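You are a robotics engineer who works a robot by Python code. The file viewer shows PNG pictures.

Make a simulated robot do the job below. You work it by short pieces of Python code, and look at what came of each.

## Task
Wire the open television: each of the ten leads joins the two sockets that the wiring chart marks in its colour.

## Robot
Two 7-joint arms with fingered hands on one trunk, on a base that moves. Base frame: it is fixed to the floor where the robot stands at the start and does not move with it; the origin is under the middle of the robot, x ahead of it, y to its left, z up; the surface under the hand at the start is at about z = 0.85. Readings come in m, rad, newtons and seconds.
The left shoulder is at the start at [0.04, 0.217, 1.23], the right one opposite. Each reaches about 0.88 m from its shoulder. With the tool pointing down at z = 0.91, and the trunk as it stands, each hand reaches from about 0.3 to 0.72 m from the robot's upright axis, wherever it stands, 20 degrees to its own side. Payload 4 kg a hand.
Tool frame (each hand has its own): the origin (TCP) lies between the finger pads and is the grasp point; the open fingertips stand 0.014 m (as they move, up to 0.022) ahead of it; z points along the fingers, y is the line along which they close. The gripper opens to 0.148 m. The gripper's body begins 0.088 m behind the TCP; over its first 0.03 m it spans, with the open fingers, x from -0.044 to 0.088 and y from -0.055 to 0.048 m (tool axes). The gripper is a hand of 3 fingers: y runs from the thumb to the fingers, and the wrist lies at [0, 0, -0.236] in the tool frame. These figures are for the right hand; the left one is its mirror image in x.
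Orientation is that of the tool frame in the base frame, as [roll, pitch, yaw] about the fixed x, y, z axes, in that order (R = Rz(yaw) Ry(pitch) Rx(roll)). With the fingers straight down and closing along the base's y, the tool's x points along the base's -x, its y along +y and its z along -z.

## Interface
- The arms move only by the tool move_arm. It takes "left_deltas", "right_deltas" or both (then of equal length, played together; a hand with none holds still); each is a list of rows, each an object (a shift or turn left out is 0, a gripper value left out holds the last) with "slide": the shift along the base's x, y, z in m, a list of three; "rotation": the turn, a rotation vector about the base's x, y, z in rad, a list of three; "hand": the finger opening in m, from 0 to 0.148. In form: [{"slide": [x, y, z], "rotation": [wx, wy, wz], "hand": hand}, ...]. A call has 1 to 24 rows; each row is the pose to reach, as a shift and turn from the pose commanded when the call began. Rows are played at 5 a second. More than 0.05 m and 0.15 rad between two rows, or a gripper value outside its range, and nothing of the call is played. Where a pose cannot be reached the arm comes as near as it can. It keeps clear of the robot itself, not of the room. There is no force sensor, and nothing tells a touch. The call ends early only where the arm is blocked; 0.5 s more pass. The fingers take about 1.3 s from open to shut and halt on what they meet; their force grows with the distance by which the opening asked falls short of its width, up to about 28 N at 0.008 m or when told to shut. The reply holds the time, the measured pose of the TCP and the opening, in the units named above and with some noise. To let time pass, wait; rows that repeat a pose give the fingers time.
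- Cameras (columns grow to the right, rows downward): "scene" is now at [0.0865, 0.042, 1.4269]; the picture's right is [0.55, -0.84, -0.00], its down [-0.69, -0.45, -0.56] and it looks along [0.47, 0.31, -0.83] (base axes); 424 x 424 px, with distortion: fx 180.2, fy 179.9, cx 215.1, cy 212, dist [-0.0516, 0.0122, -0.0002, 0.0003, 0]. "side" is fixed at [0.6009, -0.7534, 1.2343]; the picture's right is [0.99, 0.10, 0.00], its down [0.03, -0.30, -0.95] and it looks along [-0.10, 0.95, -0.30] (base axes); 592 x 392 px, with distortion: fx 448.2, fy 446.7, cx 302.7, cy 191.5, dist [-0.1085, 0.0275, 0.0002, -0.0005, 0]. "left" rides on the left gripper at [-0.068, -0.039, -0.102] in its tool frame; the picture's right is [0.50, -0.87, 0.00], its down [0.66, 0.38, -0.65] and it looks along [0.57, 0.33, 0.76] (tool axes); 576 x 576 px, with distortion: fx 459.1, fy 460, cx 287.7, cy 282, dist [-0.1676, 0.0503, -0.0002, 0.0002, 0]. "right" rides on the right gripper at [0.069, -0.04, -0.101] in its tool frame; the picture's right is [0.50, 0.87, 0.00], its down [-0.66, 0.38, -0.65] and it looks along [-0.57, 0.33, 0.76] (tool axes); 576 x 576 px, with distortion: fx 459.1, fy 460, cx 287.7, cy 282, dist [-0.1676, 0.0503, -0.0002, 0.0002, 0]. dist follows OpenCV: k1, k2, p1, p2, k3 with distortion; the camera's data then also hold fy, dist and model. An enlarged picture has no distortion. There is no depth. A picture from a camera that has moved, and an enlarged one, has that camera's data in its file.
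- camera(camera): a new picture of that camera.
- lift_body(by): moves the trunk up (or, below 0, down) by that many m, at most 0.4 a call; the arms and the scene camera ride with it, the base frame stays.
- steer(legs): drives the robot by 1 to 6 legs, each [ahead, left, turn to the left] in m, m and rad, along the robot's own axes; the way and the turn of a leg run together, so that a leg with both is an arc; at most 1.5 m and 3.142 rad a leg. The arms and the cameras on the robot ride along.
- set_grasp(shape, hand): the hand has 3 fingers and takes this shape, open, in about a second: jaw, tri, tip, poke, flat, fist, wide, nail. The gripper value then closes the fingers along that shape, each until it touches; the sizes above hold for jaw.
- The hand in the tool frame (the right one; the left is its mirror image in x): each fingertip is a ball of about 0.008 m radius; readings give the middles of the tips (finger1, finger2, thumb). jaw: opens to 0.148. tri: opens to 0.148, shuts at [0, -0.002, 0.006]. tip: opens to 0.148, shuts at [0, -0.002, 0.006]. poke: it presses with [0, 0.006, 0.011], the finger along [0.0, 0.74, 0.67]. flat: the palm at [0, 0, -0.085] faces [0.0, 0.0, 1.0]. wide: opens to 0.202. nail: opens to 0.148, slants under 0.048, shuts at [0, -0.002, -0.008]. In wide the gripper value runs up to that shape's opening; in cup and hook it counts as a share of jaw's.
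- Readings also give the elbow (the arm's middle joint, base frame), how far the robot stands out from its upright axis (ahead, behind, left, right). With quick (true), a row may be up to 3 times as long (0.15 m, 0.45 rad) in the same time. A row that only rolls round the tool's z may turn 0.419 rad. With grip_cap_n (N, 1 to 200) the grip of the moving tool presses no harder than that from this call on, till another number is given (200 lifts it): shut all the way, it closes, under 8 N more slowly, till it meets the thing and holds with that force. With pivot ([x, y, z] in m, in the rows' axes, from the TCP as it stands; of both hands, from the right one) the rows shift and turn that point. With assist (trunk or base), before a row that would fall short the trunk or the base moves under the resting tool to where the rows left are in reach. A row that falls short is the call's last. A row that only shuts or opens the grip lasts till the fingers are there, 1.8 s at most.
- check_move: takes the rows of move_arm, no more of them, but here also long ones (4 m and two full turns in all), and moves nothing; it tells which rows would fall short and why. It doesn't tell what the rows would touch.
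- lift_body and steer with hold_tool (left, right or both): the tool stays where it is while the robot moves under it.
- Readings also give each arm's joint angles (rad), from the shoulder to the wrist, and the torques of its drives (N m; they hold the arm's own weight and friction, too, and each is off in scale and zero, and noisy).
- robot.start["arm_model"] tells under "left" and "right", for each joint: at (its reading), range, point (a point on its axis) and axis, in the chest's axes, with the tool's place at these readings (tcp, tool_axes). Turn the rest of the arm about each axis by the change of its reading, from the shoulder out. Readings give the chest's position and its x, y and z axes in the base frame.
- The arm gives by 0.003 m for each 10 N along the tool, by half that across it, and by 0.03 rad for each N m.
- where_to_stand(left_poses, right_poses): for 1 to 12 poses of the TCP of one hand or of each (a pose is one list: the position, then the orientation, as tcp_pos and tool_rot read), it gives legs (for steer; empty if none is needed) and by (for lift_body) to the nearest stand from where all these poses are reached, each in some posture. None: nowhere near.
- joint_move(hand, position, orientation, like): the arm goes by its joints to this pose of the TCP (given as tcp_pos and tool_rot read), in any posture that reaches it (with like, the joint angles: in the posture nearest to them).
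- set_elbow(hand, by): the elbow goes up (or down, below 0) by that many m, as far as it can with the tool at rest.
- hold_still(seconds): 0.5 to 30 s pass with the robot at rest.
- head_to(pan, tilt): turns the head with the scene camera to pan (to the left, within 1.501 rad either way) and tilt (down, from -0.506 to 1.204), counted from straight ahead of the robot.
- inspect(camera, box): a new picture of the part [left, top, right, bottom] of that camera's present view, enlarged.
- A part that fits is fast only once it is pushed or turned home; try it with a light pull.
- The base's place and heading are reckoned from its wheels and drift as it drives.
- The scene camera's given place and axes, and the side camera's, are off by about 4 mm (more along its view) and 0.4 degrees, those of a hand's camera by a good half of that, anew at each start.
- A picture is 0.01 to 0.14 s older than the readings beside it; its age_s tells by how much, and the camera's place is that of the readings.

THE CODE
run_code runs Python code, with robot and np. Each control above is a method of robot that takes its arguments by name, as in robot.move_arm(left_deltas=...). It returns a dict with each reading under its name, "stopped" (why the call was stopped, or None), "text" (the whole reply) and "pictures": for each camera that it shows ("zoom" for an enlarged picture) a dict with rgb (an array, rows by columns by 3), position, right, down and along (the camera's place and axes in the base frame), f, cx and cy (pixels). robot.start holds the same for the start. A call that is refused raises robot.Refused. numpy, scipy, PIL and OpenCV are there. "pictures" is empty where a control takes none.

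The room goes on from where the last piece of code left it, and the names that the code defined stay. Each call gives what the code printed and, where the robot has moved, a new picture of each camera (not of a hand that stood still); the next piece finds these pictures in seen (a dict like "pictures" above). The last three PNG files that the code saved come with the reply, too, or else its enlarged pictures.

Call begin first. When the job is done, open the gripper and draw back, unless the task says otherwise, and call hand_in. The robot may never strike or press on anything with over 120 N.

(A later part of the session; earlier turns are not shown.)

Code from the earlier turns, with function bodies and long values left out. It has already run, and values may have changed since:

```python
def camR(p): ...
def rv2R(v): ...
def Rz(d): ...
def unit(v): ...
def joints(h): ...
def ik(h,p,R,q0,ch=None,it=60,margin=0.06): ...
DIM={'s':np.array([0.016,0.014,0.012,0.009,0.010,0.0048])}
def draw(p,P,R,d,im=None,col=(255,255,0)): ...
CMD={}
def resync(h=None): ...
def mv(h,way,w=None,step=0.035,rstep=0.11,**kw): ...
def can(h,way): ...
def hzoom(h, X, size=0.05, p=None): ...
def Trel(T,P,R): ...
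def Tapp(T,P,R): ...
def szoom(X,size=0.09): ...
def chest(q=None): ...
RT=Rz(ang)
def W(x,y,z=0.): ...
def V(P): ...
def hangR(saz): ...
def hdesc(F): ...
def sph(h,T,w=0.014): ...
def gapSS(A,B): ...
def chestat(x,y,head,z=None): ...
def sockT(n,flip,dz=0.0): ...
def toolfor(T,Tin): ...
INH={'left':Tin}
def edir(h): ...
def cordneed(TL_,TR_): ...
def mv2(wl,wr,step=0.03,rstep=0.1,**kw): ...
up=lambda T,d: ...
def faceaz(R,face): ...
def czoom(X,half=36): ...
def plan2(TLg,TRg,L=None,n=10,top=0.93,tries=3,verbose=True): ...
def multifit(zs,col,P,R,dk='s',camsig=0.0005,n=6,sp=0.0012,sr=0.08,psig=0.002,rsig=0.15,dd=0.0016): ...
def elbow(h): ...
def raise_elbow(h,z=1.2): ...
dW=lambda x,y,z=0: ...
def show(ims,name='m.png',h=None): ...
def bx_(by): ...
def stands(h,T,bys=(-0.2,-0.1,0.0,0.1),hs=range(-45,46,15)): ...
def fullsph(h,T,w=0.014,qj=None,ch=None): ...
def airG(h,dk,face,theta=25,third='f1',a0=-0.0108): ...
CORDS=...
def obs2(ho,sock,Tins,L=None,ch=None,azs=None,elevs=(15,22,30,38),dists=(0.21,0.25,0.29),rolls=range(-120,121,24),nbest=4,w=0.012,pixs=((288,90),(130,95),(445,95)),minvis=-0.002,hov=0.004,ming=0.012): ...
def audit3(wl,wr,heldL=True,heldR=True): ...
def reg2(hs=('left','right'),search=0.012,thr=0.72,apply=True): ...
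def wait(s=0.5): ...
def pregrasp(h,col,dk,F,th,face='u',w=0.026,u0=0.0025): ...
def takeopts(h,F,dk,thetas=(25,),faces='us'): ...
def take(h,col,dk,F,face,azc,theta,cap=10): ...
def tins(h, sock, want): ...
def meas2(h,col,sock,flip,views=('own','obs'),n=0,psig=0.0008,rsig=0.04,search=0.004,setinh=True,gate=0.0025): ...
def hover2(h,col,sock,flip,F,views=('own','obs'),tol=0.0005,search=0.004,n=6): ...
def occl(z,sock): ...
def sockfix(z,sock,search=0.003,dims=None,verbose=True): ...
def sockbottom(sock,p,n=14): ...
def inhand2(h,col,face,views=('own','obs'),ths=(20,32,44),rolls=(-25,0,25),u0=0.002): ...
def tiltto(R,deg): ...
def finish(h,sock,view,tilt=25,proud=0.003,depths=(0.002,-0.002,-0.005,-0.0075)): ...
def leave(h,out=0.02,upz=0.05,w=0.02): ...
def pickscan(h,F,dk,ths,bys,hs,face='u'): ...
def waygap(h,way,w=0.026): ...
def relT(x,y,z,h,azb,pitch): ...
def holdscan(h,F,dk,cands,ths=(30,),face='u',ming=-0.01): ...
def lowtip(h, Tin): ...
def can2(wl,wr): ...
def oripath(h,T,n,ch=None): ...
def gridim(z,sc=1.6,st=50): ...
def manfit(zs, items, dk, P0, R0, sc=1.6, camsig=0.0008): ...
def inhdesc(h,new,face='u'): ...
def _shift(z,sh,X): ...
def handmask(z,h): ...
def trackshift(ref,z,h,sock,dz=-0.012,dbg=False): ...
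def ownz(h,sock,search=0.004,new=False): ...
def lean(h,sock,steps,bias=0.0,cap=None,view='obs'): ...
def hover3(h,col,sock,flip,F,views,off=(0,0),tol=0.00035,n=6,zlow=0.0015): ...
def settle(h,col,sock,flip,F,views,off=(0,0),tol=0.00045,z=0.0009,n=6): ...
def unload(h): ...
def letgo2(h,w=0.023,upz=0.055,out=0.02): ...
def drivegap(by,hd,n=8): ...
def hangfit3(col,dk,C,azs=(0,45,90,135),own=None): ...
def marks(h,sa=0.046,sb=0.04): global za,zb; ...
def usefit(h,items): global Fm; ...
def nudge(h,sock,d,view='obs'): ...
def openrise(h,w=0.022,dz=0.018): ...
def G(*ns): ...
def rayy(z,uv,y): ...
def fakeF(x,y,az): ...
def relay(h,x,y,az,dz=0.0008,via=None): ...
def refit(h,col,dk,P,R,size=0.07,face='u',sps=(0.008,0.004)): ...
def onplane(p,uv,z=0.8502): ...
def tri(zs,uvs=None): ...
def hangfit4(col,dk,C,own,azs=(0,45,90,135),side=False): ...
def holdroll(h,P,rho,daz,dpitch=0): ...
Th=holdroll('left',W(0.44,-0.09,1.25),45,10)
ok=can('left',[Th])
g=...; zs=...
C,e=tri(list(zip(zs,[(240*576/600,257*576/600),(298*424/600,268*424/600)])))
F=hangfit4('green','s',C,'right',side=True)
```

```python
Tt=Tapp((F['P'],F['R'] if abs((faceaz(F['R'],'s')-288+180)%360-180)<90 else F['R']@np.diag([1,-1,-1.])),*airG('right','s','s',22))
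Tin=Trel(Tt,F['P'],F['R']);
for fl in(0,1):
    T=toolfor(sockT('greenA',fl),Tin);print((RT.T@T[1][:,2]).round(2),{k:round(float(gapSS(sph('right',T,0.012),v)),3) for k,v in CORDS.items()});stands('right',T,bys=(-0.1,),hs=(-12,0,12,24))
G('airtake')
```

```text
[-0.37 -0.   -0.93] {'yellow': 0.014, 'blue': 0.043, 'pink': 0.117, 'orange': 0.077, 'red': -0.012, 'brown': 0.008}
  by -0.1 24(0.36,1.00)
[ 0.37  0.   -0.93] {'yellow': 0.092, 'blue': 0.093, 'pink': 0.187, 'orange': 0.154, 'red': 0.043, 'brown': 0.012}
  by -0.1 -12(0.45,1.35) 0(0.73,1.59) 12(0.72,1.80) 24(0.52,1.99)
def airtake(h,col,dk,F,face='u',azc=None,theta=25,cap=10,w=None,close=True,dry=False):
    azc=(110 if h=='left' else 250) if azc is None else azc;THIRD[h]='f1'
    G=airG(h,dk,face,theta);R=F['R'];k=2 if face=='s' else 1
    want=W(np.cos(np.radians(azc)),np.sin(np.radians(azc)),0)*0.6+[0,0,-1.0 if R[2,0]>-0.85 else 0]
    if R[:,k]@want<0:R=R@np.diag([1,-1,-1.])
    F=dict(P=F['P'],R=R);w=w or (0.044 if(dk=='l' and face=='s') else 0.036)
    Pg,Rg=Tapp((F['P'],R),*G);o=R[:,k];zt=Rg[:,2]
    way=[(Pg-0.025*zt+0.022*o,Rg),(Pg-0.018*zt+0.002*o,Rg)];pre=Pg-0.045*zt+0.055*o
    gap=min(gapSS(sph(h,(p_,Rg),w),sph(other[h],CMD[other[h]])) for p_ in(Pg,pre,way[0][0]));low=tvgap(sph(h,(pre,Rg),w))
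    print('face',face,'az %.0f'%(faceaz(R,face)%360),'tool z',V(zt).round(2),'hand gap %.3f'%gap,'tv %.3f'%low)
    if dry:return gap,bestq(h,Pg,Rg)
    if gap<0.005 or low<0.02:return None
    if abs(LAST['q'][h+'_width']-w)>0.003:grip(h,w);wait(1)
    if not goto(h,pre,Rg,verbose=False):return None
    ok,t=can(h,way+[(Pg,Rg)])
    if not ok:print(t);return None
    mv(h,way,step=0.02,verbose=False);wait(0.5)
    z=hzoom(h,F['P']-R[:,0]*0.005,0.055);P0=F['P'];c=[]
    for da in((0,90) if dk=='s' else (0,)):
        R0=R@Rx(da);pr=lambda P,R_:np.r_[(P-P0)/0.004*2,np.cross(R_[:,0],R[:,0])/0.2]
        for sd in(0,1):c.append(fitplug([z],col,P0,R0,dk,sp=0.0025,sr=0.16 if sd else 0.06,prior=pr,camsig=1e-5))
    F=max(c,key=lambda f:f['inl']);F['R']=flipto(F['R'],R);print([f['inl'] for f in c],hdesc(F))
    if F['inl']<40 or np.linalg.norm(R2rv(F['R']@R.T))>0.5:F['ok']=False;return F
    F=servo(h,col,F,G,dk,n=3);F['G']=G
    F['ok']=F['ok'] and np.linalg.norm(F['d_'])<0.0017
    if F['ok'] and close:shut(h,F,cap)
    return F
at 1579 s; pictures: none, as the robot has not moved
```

```python
F=take('right','green','s',F,'s',288,22,cap=10)
```

```text
face s az 288 tool z [-0.1   0.35 -0.93] hand gap 0.025 tv 0.138
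[52, 52, 34, 32] P(tv) [ 0.4878 -0.0671  1.0043] saz -70.6 a [-0.015  0.009 -1.   ] inl 52/82 med 0.106
P(tv) [ 0.488  -0.0672  1.0046] saz -70.7 a [-0.017  0.01  -1.   ] inl 57/84 med 0.095 d [  1.6   5.8 -13.5] rv [-0.1  2.4  1.3]
P(tv) [ 0.4871 -0.0648  1.0037] saz -72.6 a [-0.033  0.014 -0.999] inl 64/76 med 0.041 d [-1.1  1.7 -0.2] rv [-0.1  0.9 -2.3]
P(tv) [ 0.4863 -0.0653  1.0049] saz -73.1 a [-0.039  0.03  -0.999] inl 65/76 med 0.042 d [-0.4  0.9  0.1] rv [ 0.4  0.7 -0.6]
P(tv) [ 0.4876 -0.0651  1.0041] saz -72.9 a [-0.036  0.03  -0.999] inl 66/78 med 0.049 d [ 0.  -0.5 -0.7] rv [ 0.3 -0.1  0.4]
True
[  3.    2.3   1.3 -13.2   7.4   5.1   0.4 -14.2   4.3] 0.0143
at 1596 s; pictures: scene, right, side, m.png
```

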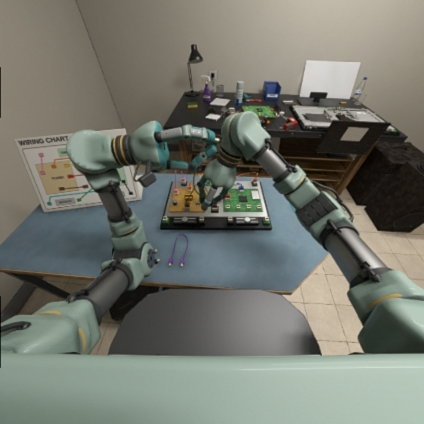

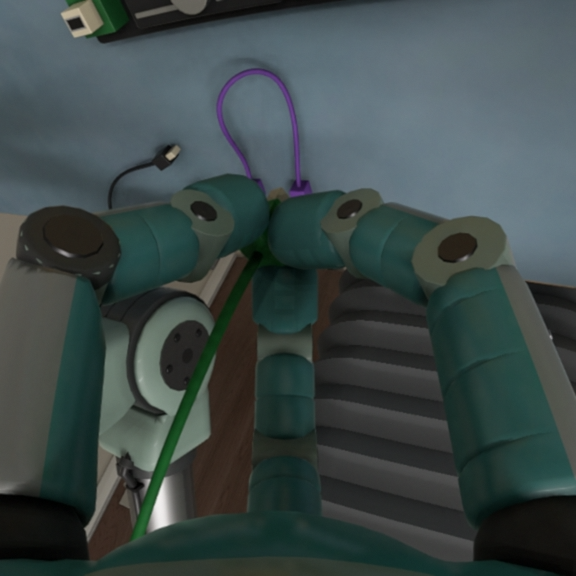

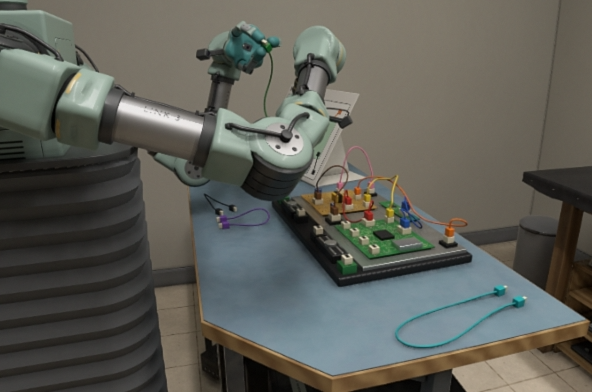

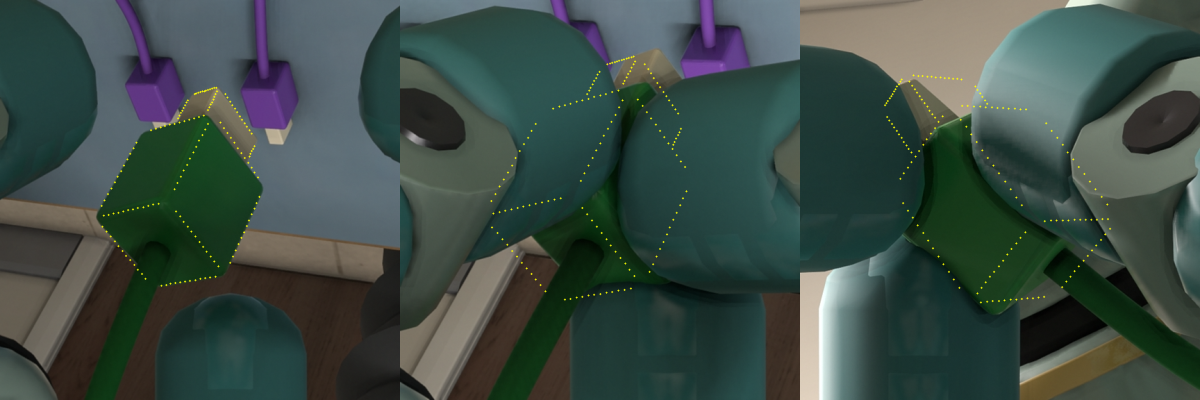

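```python
TiR,flR=tins('right','greenA',180)
print(cordneed(CMD['left'],CMD['right']),joints('left').round(2),joints('right').round(2))
LG=0.235
for hd in(0,12):
    print(hd);O=obs2('left','greenA',TiR,L=LG,ch=chestat(bx_(-0.1),-0.1,hd),azs=range(60,151,10),elevs=(15,22,30),dists=(0.21,0.24),rolls=range(-96,25,24),nbest=5)
```

```text
right greenA flip 0 z [ 0.37  0.   -0.93] cords {'brown': 0.012} plugs 0.017
0.253429100884363 [ 0.78 -0.    0.11  2.1  -2.22  1.93  2.63] [ 1.17  0.18 -0.84  1.53  2.27 -2.35 -1.88]
0
177 candidates
sc -0.63 az 100 el 22 D 0.21 roll 24 vis 4.7 gap 0.031 cord 0.028 need 0.196 (445, 95) [ 0.524 -0.082  0.948] [ 0.9  0.4 -0.7  1.6 -2.3  1.7  0.4]
sc -0.50 az 90 el 22 D 0.21 roll 24 vis 3.7 gap 0.030 cord 0.009 need 0.187 (445, 95) [ 0.537 -0.072  0.948] [ 1.   0.4 -0.8  1.4 -2.2  1.8  0. ]
sc -0.38 az 100 el 22 D 0.24 roll 0 vis 4.7 gap 0.031 cord 0.011 need 0.200 (445, 95) [ 0.532 -0.061  0.978] [ 1.   0.4 -0.7  1.4 -2.1  1.9  0.5]
sc -0.26 az 110 el 22 D 0.24 roll 0 vis 6.4 gap 0.029 cord 0.032 need 0.206 (445, 95) [ 0.517 -0.072  0.978] [ 0.9  0.4 -0.6  1.6 -2.2  1.8  0.8]
sc -0.26 az 110 el 15 D 0.21 roll 0 vis 7.1 gap 0.019 cord 0.026 need 0.187 (445, 95) [ 0.524 -0.091  0.958] [ 0.8  0.4 -0.5  1.6 -2.2  1.7  0.7]
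12
136 candidates
sc -0.59 az 100 el 22 D 0.21 roll 24 vis 4.7 gap 0.031 cord 0.028 need 0.196 (445, 95) [ 0.524 -0.082  0.948] [ 1.   0.2 -0.9  1.4 -2.3  1.7  0.2]
sc -0.46 az 90 el 22 D 0.21 roll 24 vis 3.7 gap 0.030 cord 0.009 need 0.187 (445, 95) [ 0.537 -0.072  0.948] [ 1.1  0.1 -0.9  1.1 -2.2  1.8 -0.1]
sc -0.34 az 100 el 22 D 0.24 roll 0 vis 4.7 gap 0.031 cord 0.011 need 0.200 (445, 95) [ 0.532 -0.061  0.978] [ 1.1  0.1 -0.8  1.1 -2.1  1.9  0.3]
sc -0.22 az 110 el 22 D 0.24 roll 0 vis 6.4 gap 0.029 cord 0.032 need 0.206 (445, 95) [ 0.517 -0.072  0.978] [ 1.   0.2 -0.8  1.4 -2.2  1.8  0.7]
sc -0.22 az 110 el 15 D 0.21 roll 0 vis 7.1 gap 0.019 cord 0.026 need 0.187 (445, 95) [ 0.524 -0.091  0.958] [ 0.9  0.1 -0.7  1.3 -2.2  1.7  0.6]
at 1596 s; pictures: none, as the robot has not moved
```

```python
LG=0.25
O=obs2('left','greenA',TiR,L=LG,azs=range(90,141,8),elevs=(15,22,30),dists=(0.21,0.24,0.27),rolls=(-72,-48,-24),nbest=6)
print([ ((RT.T@T[1]@edir('left')).round(2).tolist(),(RT.T@T[1][:,2]).round(2).tolist()) for T in O+[CMD['left']]])
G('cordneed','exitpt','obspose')
```

```text
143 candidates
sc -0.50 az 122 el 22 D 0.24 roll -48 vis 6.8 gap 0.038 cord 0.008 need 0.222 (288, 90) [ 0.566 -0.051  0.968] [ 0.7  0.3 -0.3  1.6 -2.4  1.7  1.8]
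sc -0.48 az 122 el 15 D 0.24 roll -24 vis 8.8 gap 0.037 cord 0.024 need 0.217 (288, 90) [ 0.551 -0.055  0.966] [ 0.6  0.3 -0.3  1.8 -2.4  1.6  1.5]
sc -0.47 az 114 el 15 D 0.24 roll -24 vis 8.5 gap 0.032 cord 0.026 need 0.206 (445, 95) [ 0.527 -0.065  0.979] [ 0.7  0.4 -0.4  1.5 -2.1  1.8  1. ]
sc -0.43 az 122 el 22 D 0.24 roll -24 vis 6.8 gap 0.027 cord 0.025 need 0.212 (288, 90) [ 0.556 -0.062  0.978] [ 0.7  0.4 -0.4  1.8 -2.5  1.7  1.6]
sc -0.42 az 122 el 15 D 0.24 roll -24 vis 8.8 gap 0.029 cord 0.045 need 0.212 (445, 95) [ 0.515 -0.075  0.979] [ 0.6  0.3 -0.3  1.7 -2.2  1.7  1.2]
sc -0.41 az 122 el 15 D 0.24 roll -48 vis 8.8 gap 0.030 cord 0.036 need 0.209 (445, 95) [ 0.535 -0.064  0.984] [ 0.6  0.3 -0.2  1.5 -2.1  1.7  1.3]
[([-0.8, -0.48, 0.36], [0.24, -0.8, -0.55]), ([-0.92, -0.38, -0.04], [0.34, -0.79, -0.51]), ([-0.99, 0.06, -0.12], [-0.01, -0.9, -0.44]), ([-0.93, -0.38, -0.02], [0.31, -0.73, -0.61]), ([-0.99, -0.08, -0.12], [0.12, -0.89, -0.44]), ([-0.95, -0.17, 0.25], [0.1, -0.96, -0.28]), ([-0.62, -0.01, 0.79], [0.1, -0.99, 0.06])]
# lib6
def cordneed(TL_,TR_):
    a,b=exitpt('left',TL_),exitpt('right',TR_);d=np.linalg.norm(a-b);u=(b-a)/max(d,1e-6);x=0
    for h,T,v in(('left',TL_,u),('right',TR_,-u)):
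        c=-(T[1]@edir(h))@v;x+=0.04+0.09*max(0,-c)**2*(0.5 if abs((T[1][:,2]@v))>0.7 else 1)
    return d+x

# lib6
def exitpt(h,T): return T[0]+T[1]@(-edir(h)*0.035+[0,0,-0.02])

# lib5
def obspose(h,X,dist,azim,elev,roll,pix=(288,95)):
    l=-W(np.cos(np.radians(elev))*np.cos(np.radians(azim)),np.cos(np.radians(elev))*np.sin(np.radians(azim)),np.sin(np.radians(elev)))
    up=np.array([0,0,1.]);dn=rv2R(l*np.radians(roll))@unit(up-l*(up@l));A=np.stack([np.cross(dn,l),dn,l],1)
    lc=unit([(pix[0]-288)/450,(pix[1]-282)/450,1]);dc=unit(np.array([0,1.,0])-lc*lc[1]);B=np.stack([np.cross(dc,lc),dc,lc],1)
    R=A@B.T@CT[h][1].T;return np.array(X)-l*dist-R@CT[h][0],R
at 1596 s; pictures: none, as the robot has not moved
```

```python
TO=O[3]
pl=plan2(up(TO,0.02),up(TiR,0.045),L=0.262)
if pl:
    audit3(*pl)
    print([round(cordneed(a,b),3) for a,b in zip(*pl)]);print([V(a[0]).round(2).tolist() for a in pl[0]]);print([V(a[0]).round(2).tolist() for a in pl[1]])
```

```text
plan2 cost 0.18 hh 0.033 cord 0.233 tv 0.030 True
full gap 0.027 (start 0.045) min|j6| 1.71 cords 0.030 chart 0.253 [ 0.7  0.4 -0.4  1.8 -2.5  1.7  1.7] [ 1.3  0.3 -1.2  1.6  1.6 -2.1 -0.2]
[np.float64(0.233), np.float64(0.223), np.float64(0.217), np.float64(0.214), np.float64(0.211), np.float64(0.21), np.float64(0.21), np.float64(0.207), np.float64(0.201), np.float64(0.205)]
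[[0.42, -0.07, 1.23], [0.41, -0.05, 1.21], [0.41, -0.04, 1.17], [0.43, -0.05, 1.14], [0.45, -0.06, 1.09], [0.48, -0.07, 1.05], [0.51, -0.08, 1.02], [0.53, -0.08, 1.01], [0.54, -0.07, 1.0], [0.56, -0.06, 1.0]]
[[0.48, -0.1, 1.03], [0.48, -0.12, 1.04], [0.49, -0.13, 1.04], [0.51, -0.14, 1.04], [0.54, -0.15, 1.04], [0.57, -0.16, 1.03], [0.59, -0.16, 1.02], [0.6, -0.16, 1.0], [0.59, -0.15, 0.98], [0.58, -0.15, 0.95]]
at 1596 s; pictures: scene, side
```

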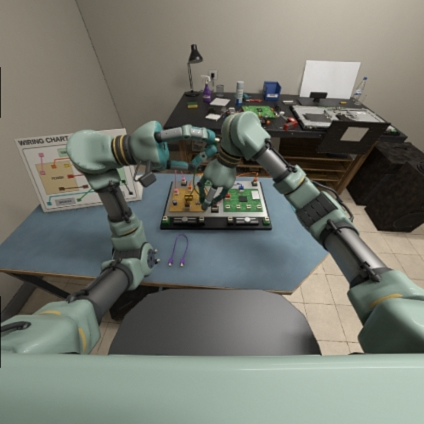

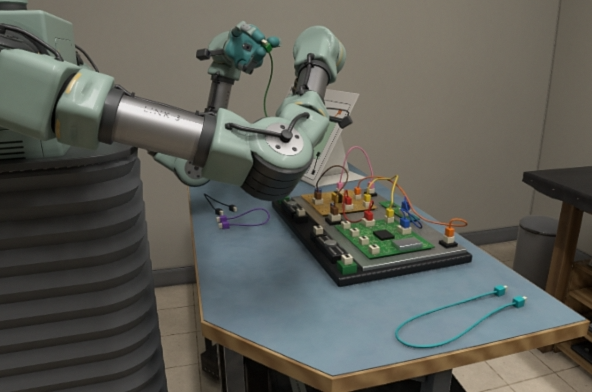

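```python
def tgap(S):
    C=np.array([V(c) for c in S[0]]);d=np.stack([np.clip(0.295-C[:,0],0,None),np.clip(C[:,2]-0.8502,0,None)],1);return (np.linalg.norm(d,axis=1)-S[1]).min()
def armtable(wl,wr):
    q={h:joints(h) for h in CMD};g={h:9 for h in CMD}
    for a,b in zip(wl,wr):
        for h,T in(('left',a),('right',b)):
            q[h],ok=ik(h,T[0],T[1],q[h],chest(),it=25);A=fullsph(h,T,0.014,q[h]);g[h]=min(g[h],tgap((A[0][27:],A[1][27:])))
    return g
g_=armtable(*pl);print(g_)
if min(g_.values())>0.02:
    mv2(*pl,step=0.02,rstep=0.08,verbose=False);wait(1.0);reg2()
    print(joints('left').round(2),joints('right').round(2),elbow('left'))
```

```text
{'left': np.float64(0.01469277807343923), 'right': np.float64(0.16930000000000014)}
at 1596 s; pictures: none, as the robot has not moved
```

```python
g_=armtable(pl[0][:5],pl[1][:5]);print(g_)
if min(g_.values())>0.02:
    mv2(pl[0][:5],pl[1][:5],step=0.02,rstep=0.08,verbose=False);wait(0.5)
    print(joints('left').round(2),elbow('left'));raise_elbow('left',1.15)
    print(armtable(pl[0][5:],pl[1][5:]));audit3(pl[0][5:],pl[1][5:]);print(can2(pl[0][5:],pl[1][5:]))
```

```text
{'left': np.float64(0.014881930297727053), 'right': np.float64(0.1741)}
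at 1596 s; pictures: none, as the robot has not moved
```

```python
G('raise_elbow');print(V(elbow('left')),joints('left').round(2));raise_elbow('left',1.08);print(V(elbow('left')),joints('left').round(2))
print(armtable(*pl));audit3(*pl);print(can2(*pl))
```

```text
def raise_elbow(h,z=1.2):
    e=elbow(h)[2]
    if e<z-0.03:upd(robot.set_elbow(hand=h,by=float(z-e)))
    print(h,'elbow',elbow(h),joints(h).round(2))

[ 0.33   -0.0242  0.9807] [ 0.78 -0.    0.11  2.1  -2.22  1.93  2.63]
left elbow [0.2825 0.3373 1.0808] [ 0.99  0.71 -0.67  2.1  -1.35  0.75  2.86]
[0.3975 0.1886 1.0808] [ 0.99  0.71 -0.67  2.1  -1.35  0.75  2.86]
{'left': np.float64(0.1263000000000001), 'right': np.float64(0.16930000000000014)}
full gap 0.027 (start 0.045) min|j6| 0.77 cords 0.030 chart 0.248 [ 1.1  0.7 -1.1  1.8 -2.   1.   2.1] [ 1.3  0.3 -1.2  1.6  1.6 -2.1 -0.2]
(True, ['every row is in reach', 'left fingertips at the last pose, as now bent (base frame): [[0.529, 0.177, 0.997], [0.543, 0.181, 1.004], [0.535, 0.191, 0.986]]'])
at 1599 s; pictures: scene, side
```

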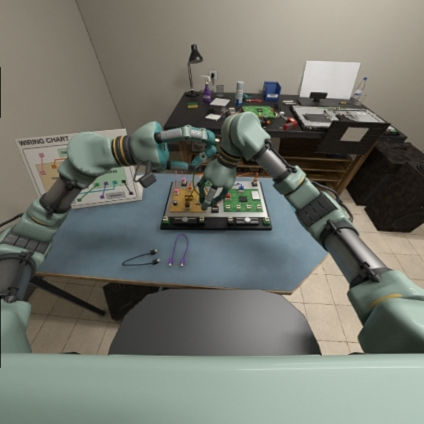

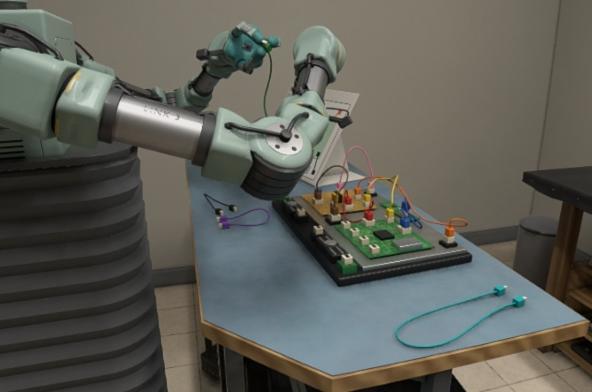

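```python
mv2(*pl,step=0.02,rstep=0.08,verbose=False);wait(1.0);reg2()
print(joints('left').round(2),joints('right').round(2),V(elbow('left')))
TiR,flR=tins('right','greenA',180)
mv2([TO],[up(TiR,0.026)],step=0.01,verbose=False);wait(1.0)
marks('right')
```

```text
reg2 ['l:blackB', 'l:blackA', 'l:tealA', 'l:purpleA', 'l:greenA', 'r:purpleB', 'r:purpleA', 'r:greenA'] shift [ 0.  -0.2] yaw 0.26 res 0.6
[ 1.12  0.68 -1.15  1.8  -1.98  1.01  2.11] [ 1.24  0.31 -1.24  1.66  1.6  -2.07 -0.21] [0.4109 0.1662 1.1034]
right greenA flip 0 z [ 0.37  0.   -0.93] cords {'brown': 0.012} plugs 0.017
[  3.2   2.5   0.9 -13.2   7.4   5.1   0.4 -14.2   4.3] 0.0153
at 1614 s; pictures: scene, right, left, side, a.png, b.png
```

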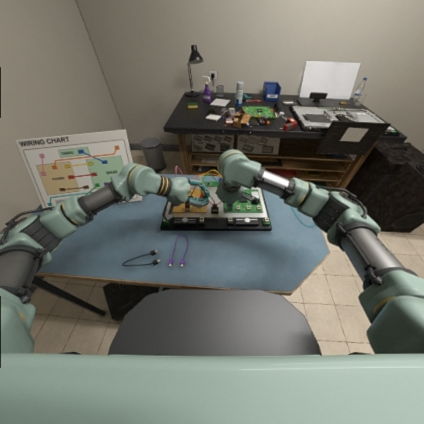

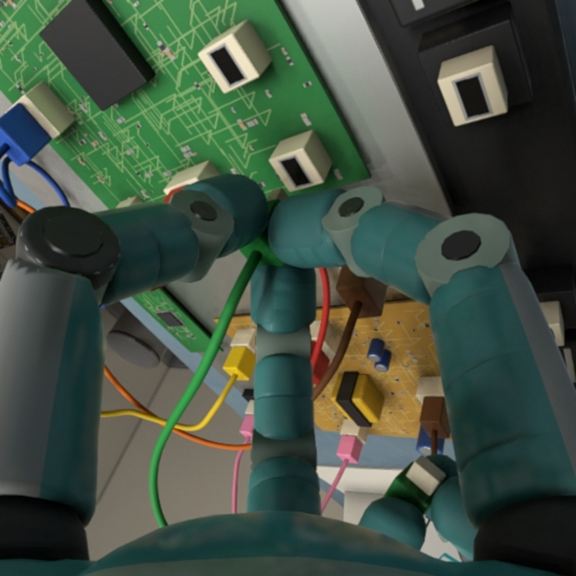

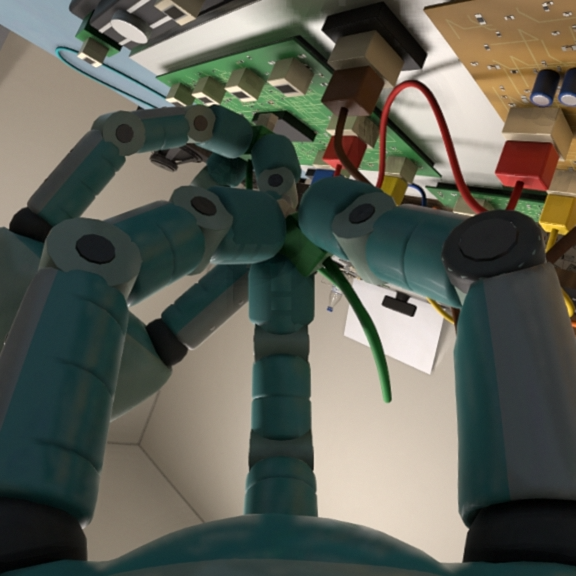

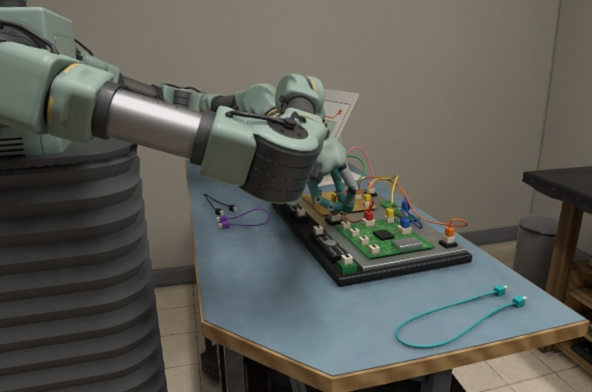

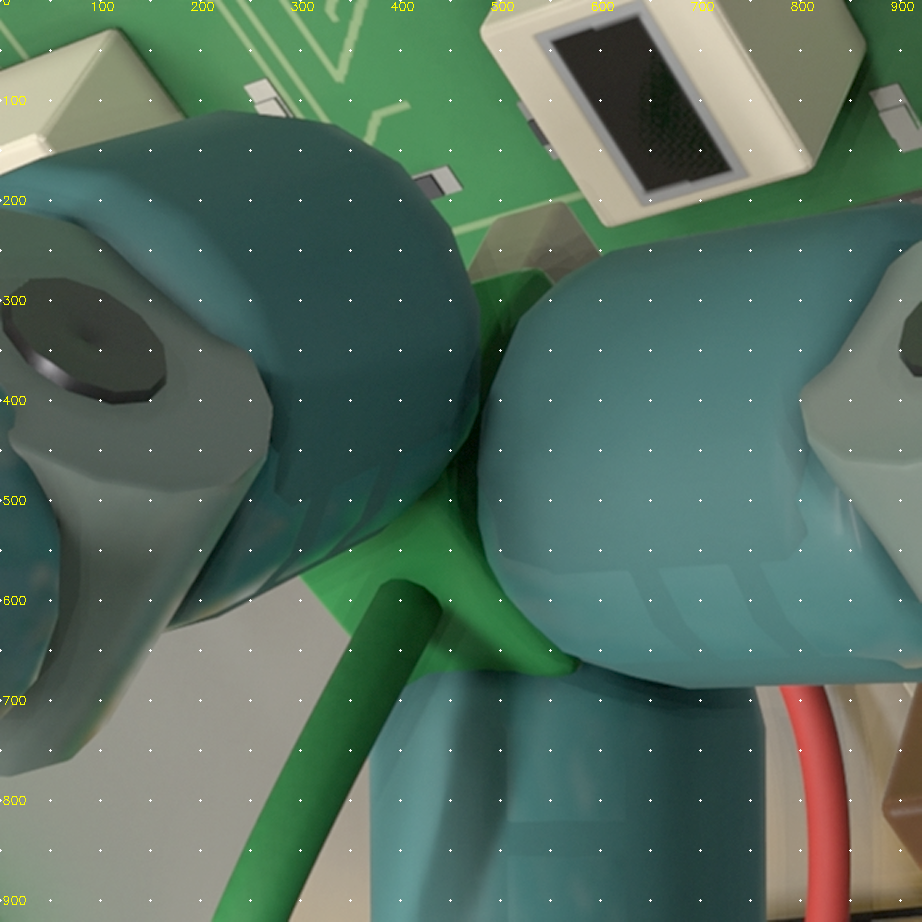

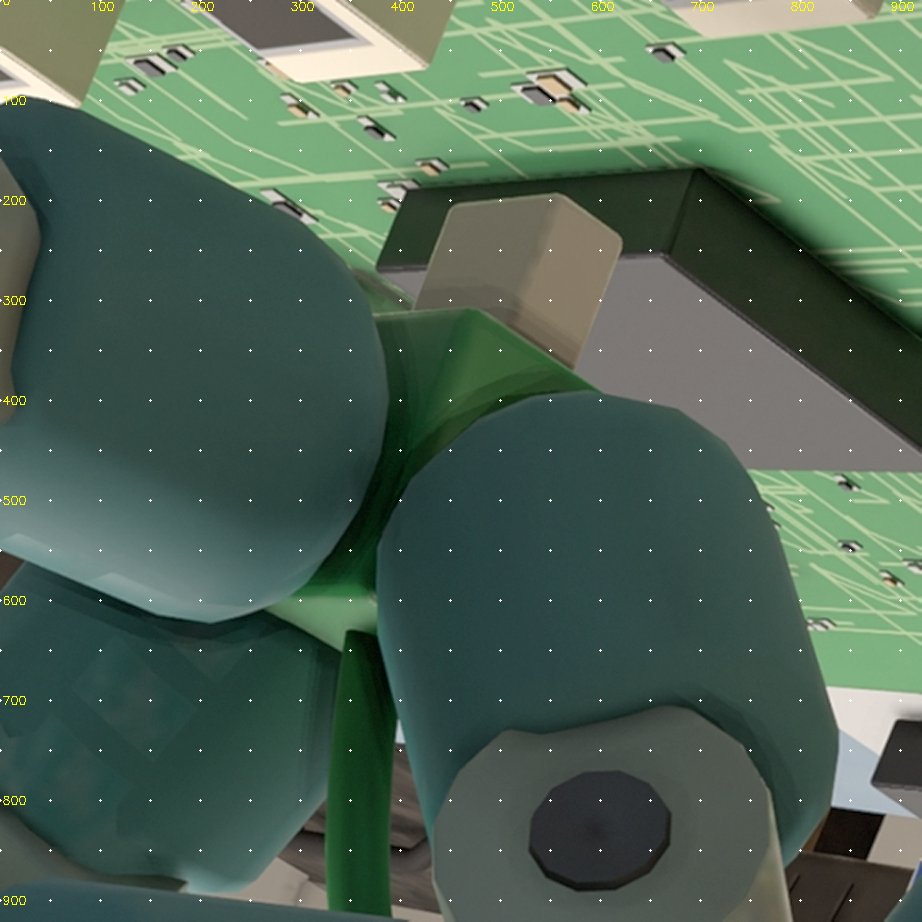

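```python
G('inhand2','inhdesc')
old=INH['right']
F=inhand2('right','green','s',views=('own','obs','side'),ths=(14,22,32),rolls=(-15,0,15),u0=0.0)
show(F['ims'])
```

```text
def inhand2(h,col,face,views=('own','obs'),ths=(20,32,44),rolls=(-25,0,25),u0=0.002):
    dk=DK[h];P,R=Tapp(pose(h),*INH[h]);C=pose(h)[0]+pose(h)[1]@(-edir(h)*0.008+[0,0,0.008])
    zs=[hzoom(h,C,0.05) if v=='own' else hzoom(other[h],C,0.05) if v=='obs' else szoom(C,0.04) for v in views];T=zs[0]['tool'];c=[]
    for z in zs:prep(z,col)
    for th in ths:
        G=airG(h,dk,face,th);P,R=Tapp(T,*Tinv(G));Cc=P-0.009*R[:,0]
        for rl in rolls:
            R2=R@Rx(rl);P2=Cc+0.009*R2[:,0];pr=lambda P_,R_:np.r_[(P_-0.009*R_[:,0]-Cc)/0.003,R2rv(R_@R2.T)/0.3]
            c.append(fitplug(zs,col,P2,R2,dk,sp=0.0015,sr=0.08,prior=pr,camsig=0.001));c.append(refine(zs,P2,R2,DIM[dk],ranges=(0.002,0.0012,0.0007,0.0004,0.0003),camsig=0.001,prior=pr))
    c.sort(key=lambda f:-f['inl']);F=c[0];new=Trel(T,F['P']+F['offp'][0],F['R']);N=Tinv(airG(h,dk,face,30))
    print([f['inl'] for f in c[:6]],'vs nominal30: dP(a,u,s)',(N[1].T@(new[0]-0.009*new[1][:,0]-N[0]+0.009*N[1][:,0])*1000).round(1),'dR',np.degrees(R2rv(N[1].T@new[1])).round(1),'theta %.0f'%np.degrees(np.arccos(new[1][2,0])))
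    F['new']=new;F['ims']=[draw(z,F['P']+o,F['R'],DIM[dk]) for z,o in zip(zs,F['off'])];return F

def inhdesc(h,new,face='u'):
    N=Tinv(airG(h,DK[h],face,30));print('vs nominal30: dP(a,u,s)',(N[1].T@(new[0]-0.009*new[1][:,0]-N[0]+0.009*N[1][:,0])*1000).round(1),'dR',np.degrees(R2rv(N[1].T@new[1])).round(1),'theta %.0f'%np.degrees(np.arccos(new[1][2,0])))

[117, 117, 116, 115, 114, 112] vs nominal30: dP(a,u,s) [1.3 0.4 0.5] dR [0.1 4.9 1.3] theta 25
at 1614 s; pictures: m.png
```

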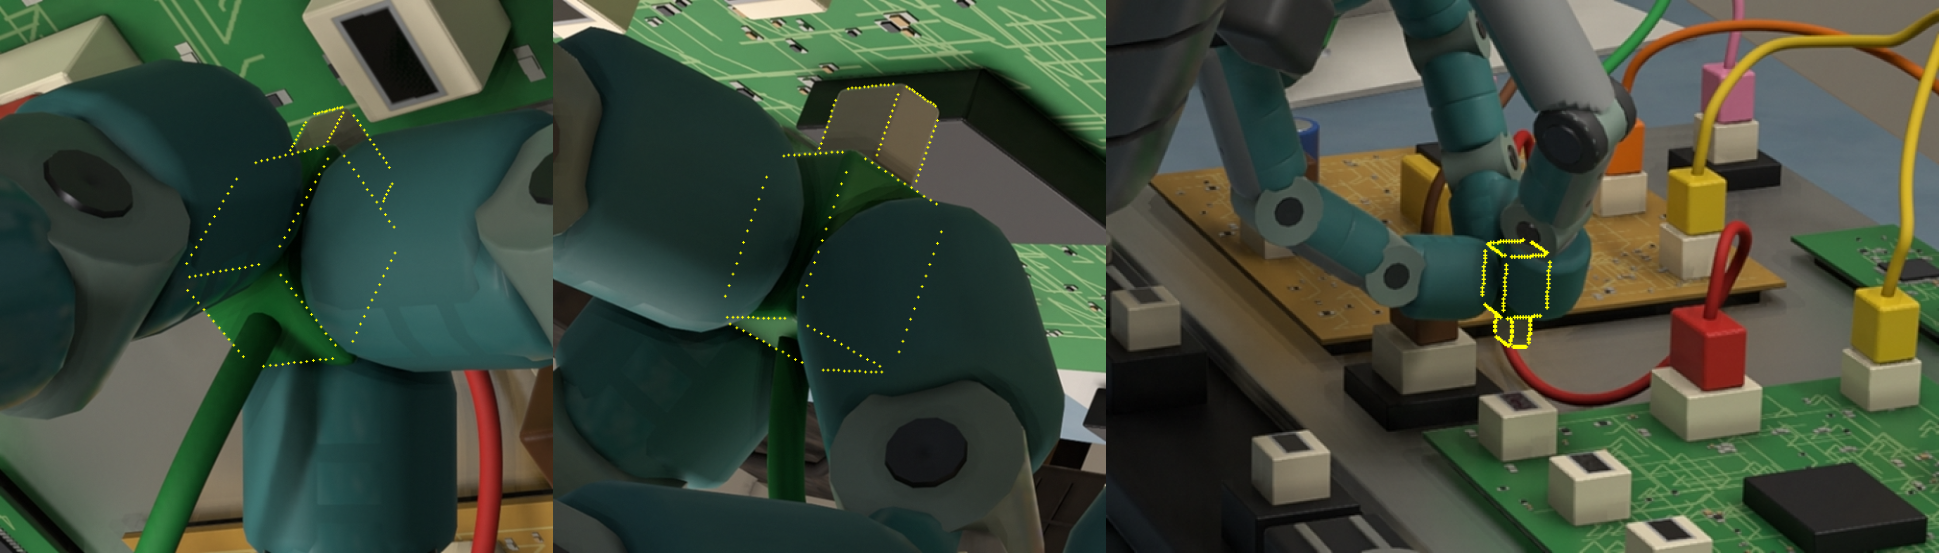

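```python
INH['right']=F['new'];print(lowtip('right',INH['right']).tolist())
TiR,flR=tins('right','greenA',180);V3=('own','obs','side')
mv('right',[up(TiR,0.022),up(TiR,0.018)],step=0.006,rstep=0.04,verbose=False);wait(0.8)
F=meas2('right','green','greenA',flR,V3,new=True,gate=0.004,psig=0.001,rsig=0.02)
F=hover3('right','green','greenA',flR,F,V3);print(F['ok']);show(F['ims'])
```

```text
[[-11.5, -0.9, 13.2], [-13.0, -13.4, 0.7], [-12.7, 12.1, 2.0]]
right greenA flip 0 z [ 0.42  0.02 -0.91] cords {'brown': 0.015} plugs 0.018
tip-slot [-1.4 -0.3 10.3] rot [ 1.1  0.4 -0.9] inl 105/144 cam [[0.1, 0.3], [-0.5, 0.4], [-0.4, 0.0]] vs hand [ 0.1  0.3 -0.1] [ 1.1  0.  -1.2]
   track n 119 [-0.1 -0.4] edge fix [-0.2  0. ] sc 16/32 tip-slot [0.2 0.1 2.4] rot [-0.6 -0.3  1.6] inl 92/143 cam [[-0.1, -0.4], [-0.5, 0.4], [-0.4, 0.0]] vs hand [-0.1  0.2 -0.3] [-0.7 -0.2  2. ]
True
at 1617 s; pictures: scene, right, side, m.png
```

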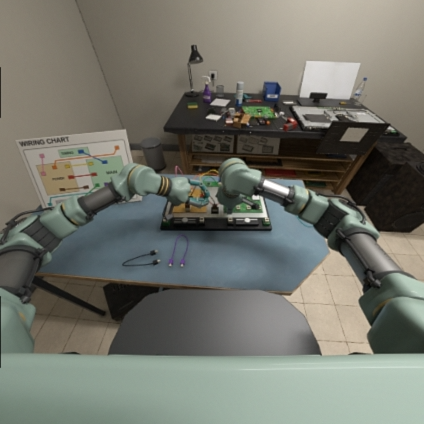

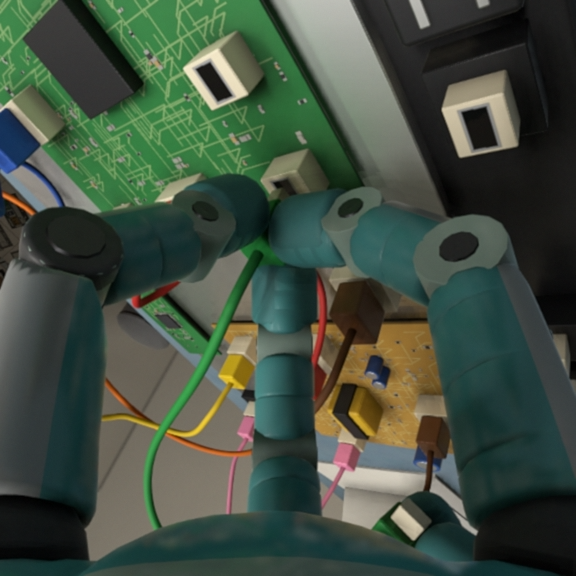

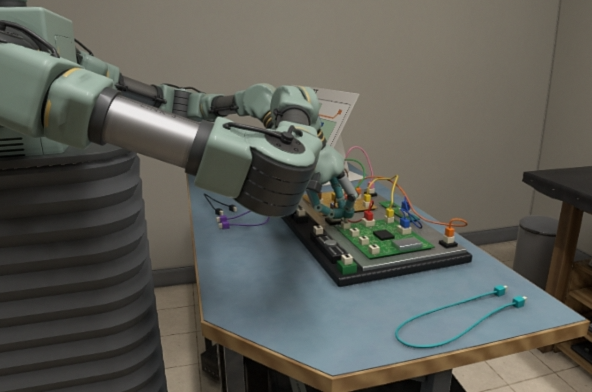

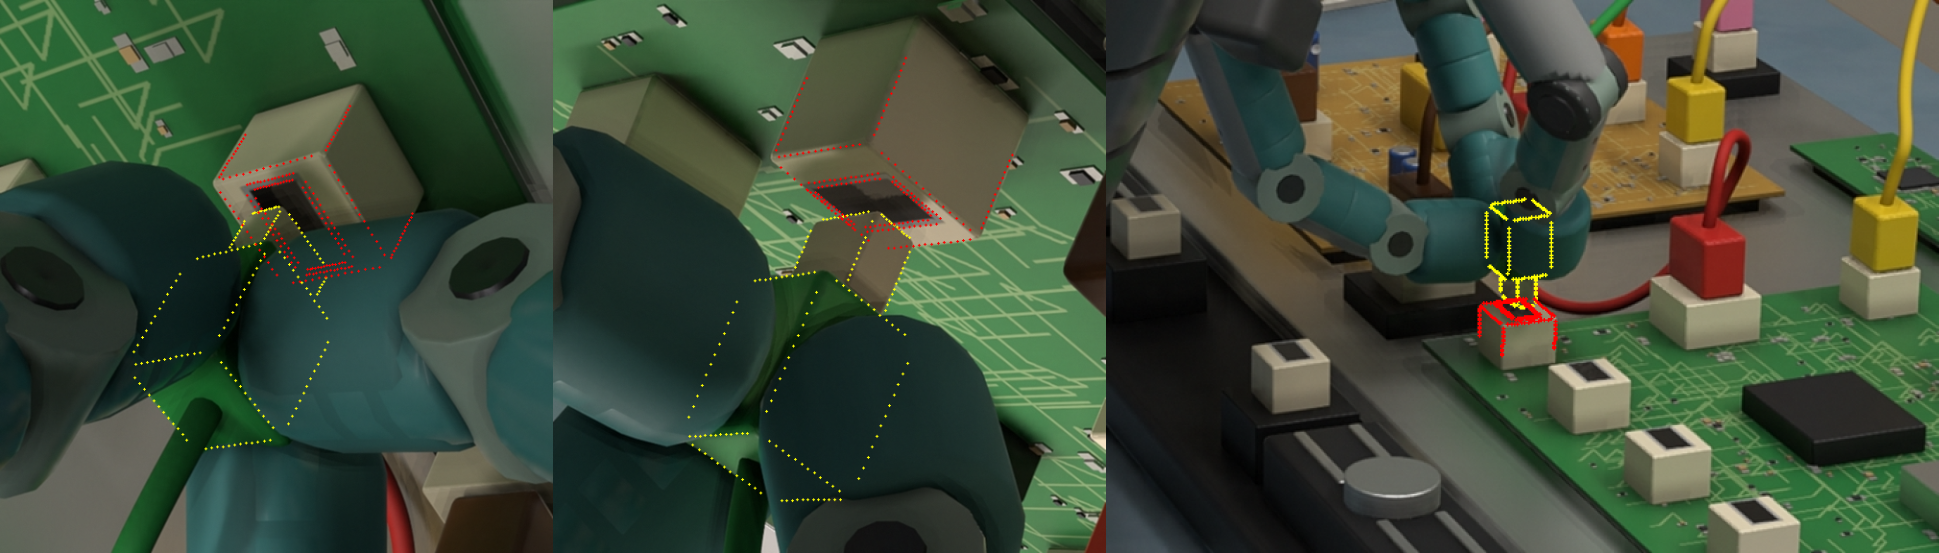

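```python
F,ok=settle('right','green','greenA',flR,F,V3);print(ok)
if ok:
    resync('right');ims=lean('right','greenA',(0.0015,0.0015,0.0015));F=meas2('right','green','greenA',flR,V3,rsig=0.04);show(ims+F['ims'][:1])
```

```text
track n 98 [-0.   0.9] edge fix [0.1 0.1] sc 13/32 tip-slot [ 0.5 -0.1  0.8] rot [-0.2 -0.7  0.9] inl 103/136 cam [[-0.0, 0.9], [-0.5, 0.4], [-0.4, 0.0]] vs hand [ 0.  -0.1  0.3] [ 0.4 -0.3 -0.6]
   track n 97 [0.5 0.9] edge fix [0.2 0. ] sc 14/32 tip-slot [-0.5  0.2  0.4] rot [-1.   0.4  1.9] inl 99/146 cam [[0.5, 0.9], [-0.5, 0.4], [-0.4, 0.0]] vs hand [ 0.2  0.2 -0.3] [-0.8  1.   1. ]
   track n 107 [0.5 0.1] edge fix [ 0.2 -0.1] sc 17/32 tip-slot [-0.   0.6  0.8] rot [-0.9 -0.   1.2] inl 109/144 cam [[0.5, 0.1], [-0.5, 0.4], [-0.4, 0.0]] vs hand [-0.3 -0.3  0.4] [ 0.2 -0.4 -0.7]
   track n 108 [-0.4 -0.1] edge fix [-0.2  0.1] sc 18/32 tip-slot [0.4 0.2 2.4] rot [-1.3  0.   1.4] inl 97/145 cam [[-0.4, -0.1], [-0.5, 0.4], [-0.4, 0.0]] vs hand [-0.3 -0.2  0.1] [-0.5 -0.   0.2]
   track n 117 [ 0.1 -0.2] edge fix [0.1 0. ] sc 15/32 tip-slot [ 0.  -0.5  1.2] rot [-0.8 -0.1  0.9] inl 115/150 cam [[0.1, -0.2], [-0.5, 0.4], [-0.4, 0.0]] vs hand [ 0.3  0.3 -0.2] [ 0.5 -0.  -0.4]
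   track n 97 [0.6 1.5] edge fix [0.3 0. ] sc 16/32 tip-slot [-0.7  0.3  1.6] rot [-0.4 -0.3  1.8] inl 114/150 cam [[0.6, 1.5], [-0.5, 0.4], [-0.4, 0.0]] vs hand [ 0.3  0.  -0.1] [ 0.4 -0.1  0.8]
False
at 1623 s; pictures: scene, side, 3134_zoom.png, 3135_zoom.png, 3136_zoom.png
```

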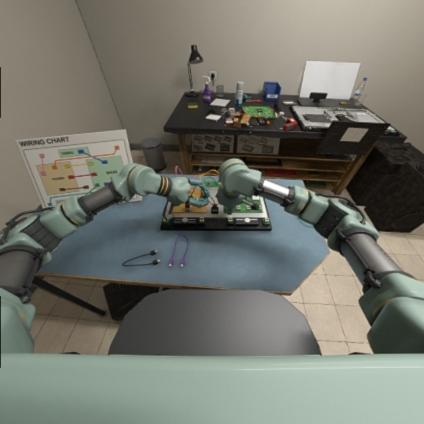

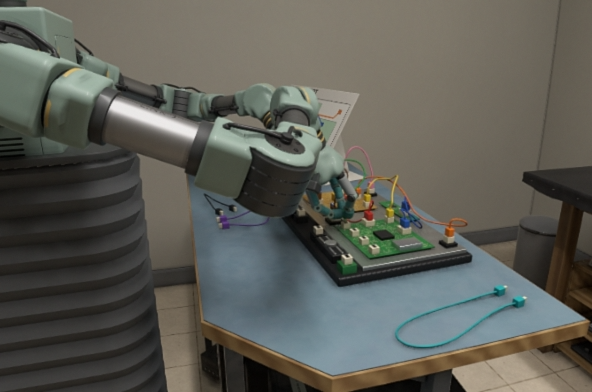

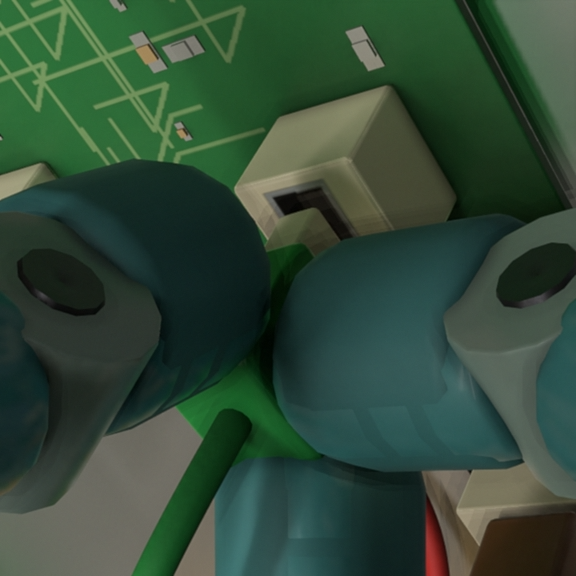

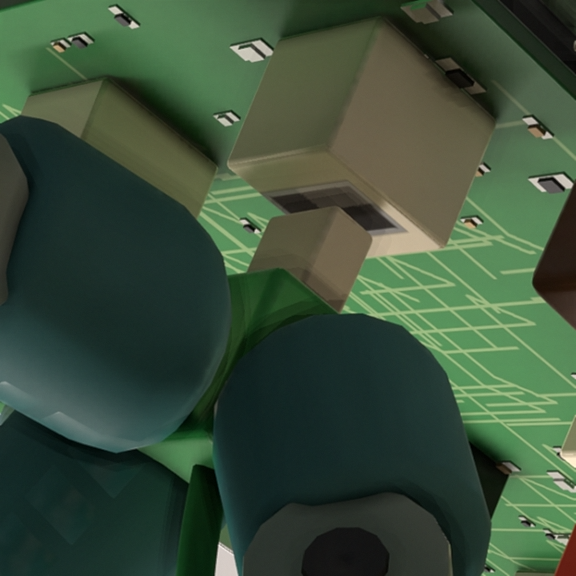

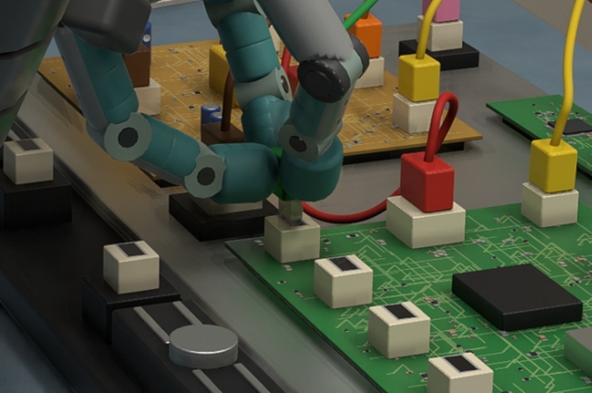

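```python
resync('right');e=RT.T@F['e']
ims=[nudge('right','greenA',(-0.8*e[0],-0.8*e[1],-e[2]-0.0015))];F=meas2('right','green','greenA',flR,V3,rsig=0.04);show(ims+F['ims'][:2])
```

```text
tool above seat 6.1 true lag -0.3 lat [-0.2 -0.2]
   track n 83 [-0.1  0.8] edge fix [0.  0.1] sc 8/32 tip-slot [-0.  -0.5 -0.8] rot [-0.6 -1.6  0.7] inl 88/154 cam [[-0.1, 0.8], [-0.4, 0.4], [-0.4, 0.0]] vs hand [0.1 0.3 0.4] [-0.2 -1.4 -1.2]
at 1624 s; pictures: scene, right, side, m.png
```

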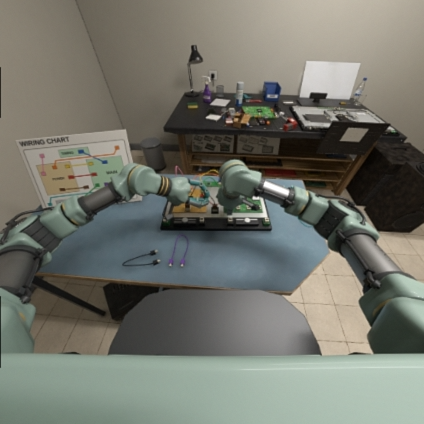

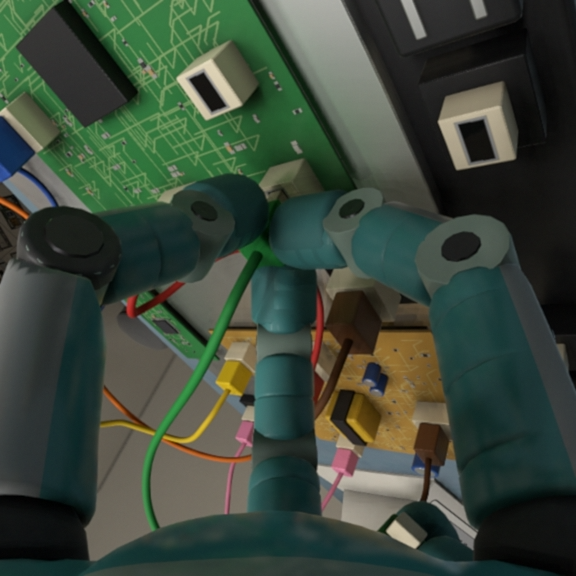

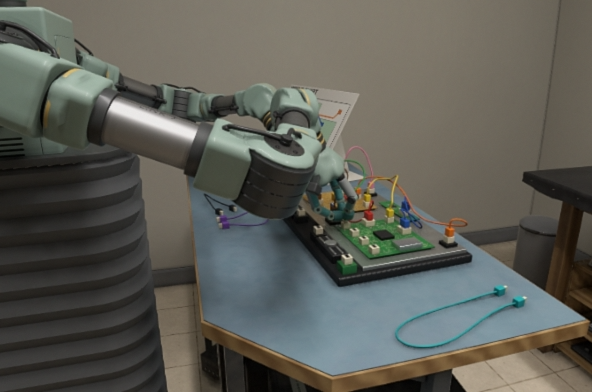

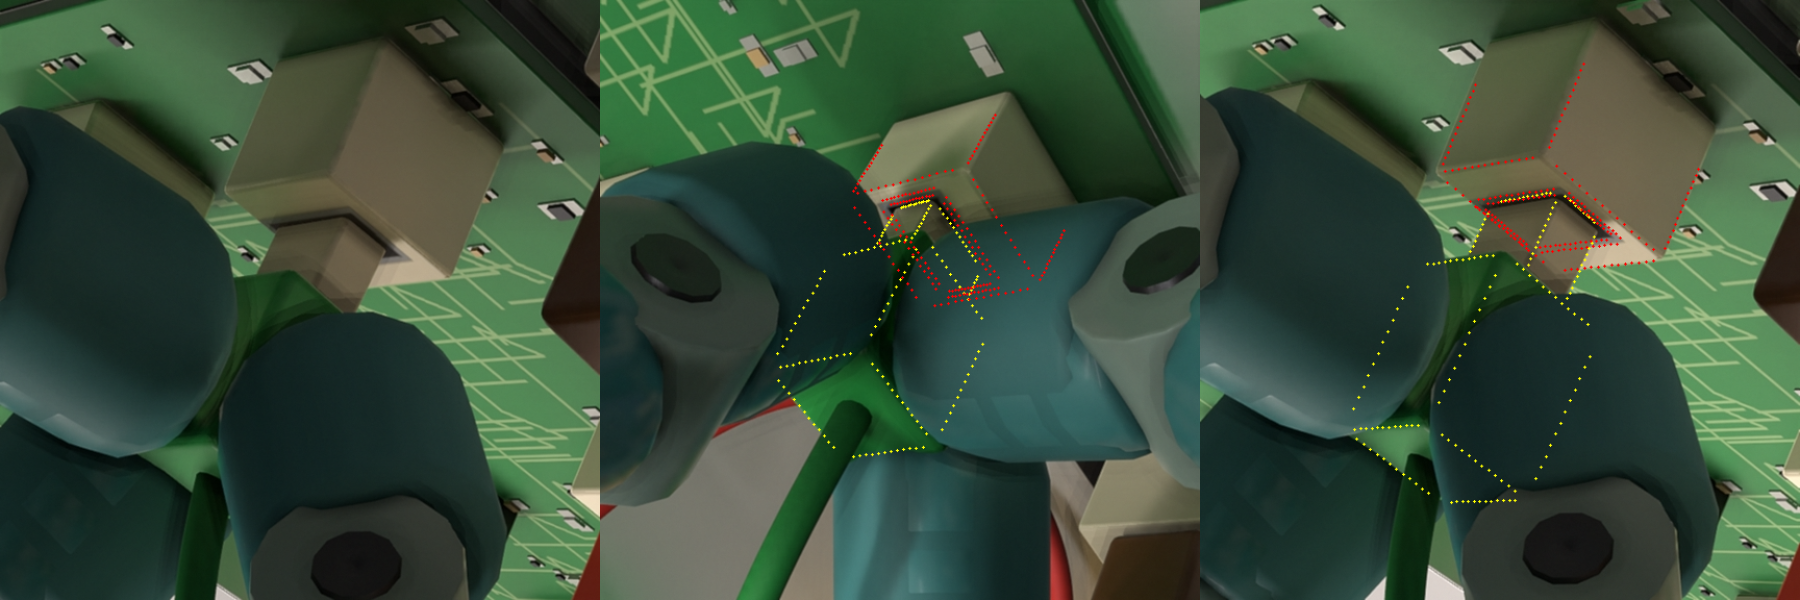

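```python
ims=[nudge('right','greenA',(0,0.0003,-0.0015))]+lean('right','greenA',(0.0015,0.0015,0.0015));show(ims)
```

```text
tool above seat 5.4 true lag 0.4 lat [-0.1  0.8]
tool above seat 5.1 true lag 1.6 lat [-0.3  1.1] [3.2 2.5 0.9]
tool above seat 4.3 true lag 2.3 lat [0.9 1.1] [3.2 2.5 0.9]
tool above seat 3.9 true lag 3.4 lat [0.4 0.4] [3.2 2.5 0.9]
at 1629 s; pictures: scene, side, m.png
```

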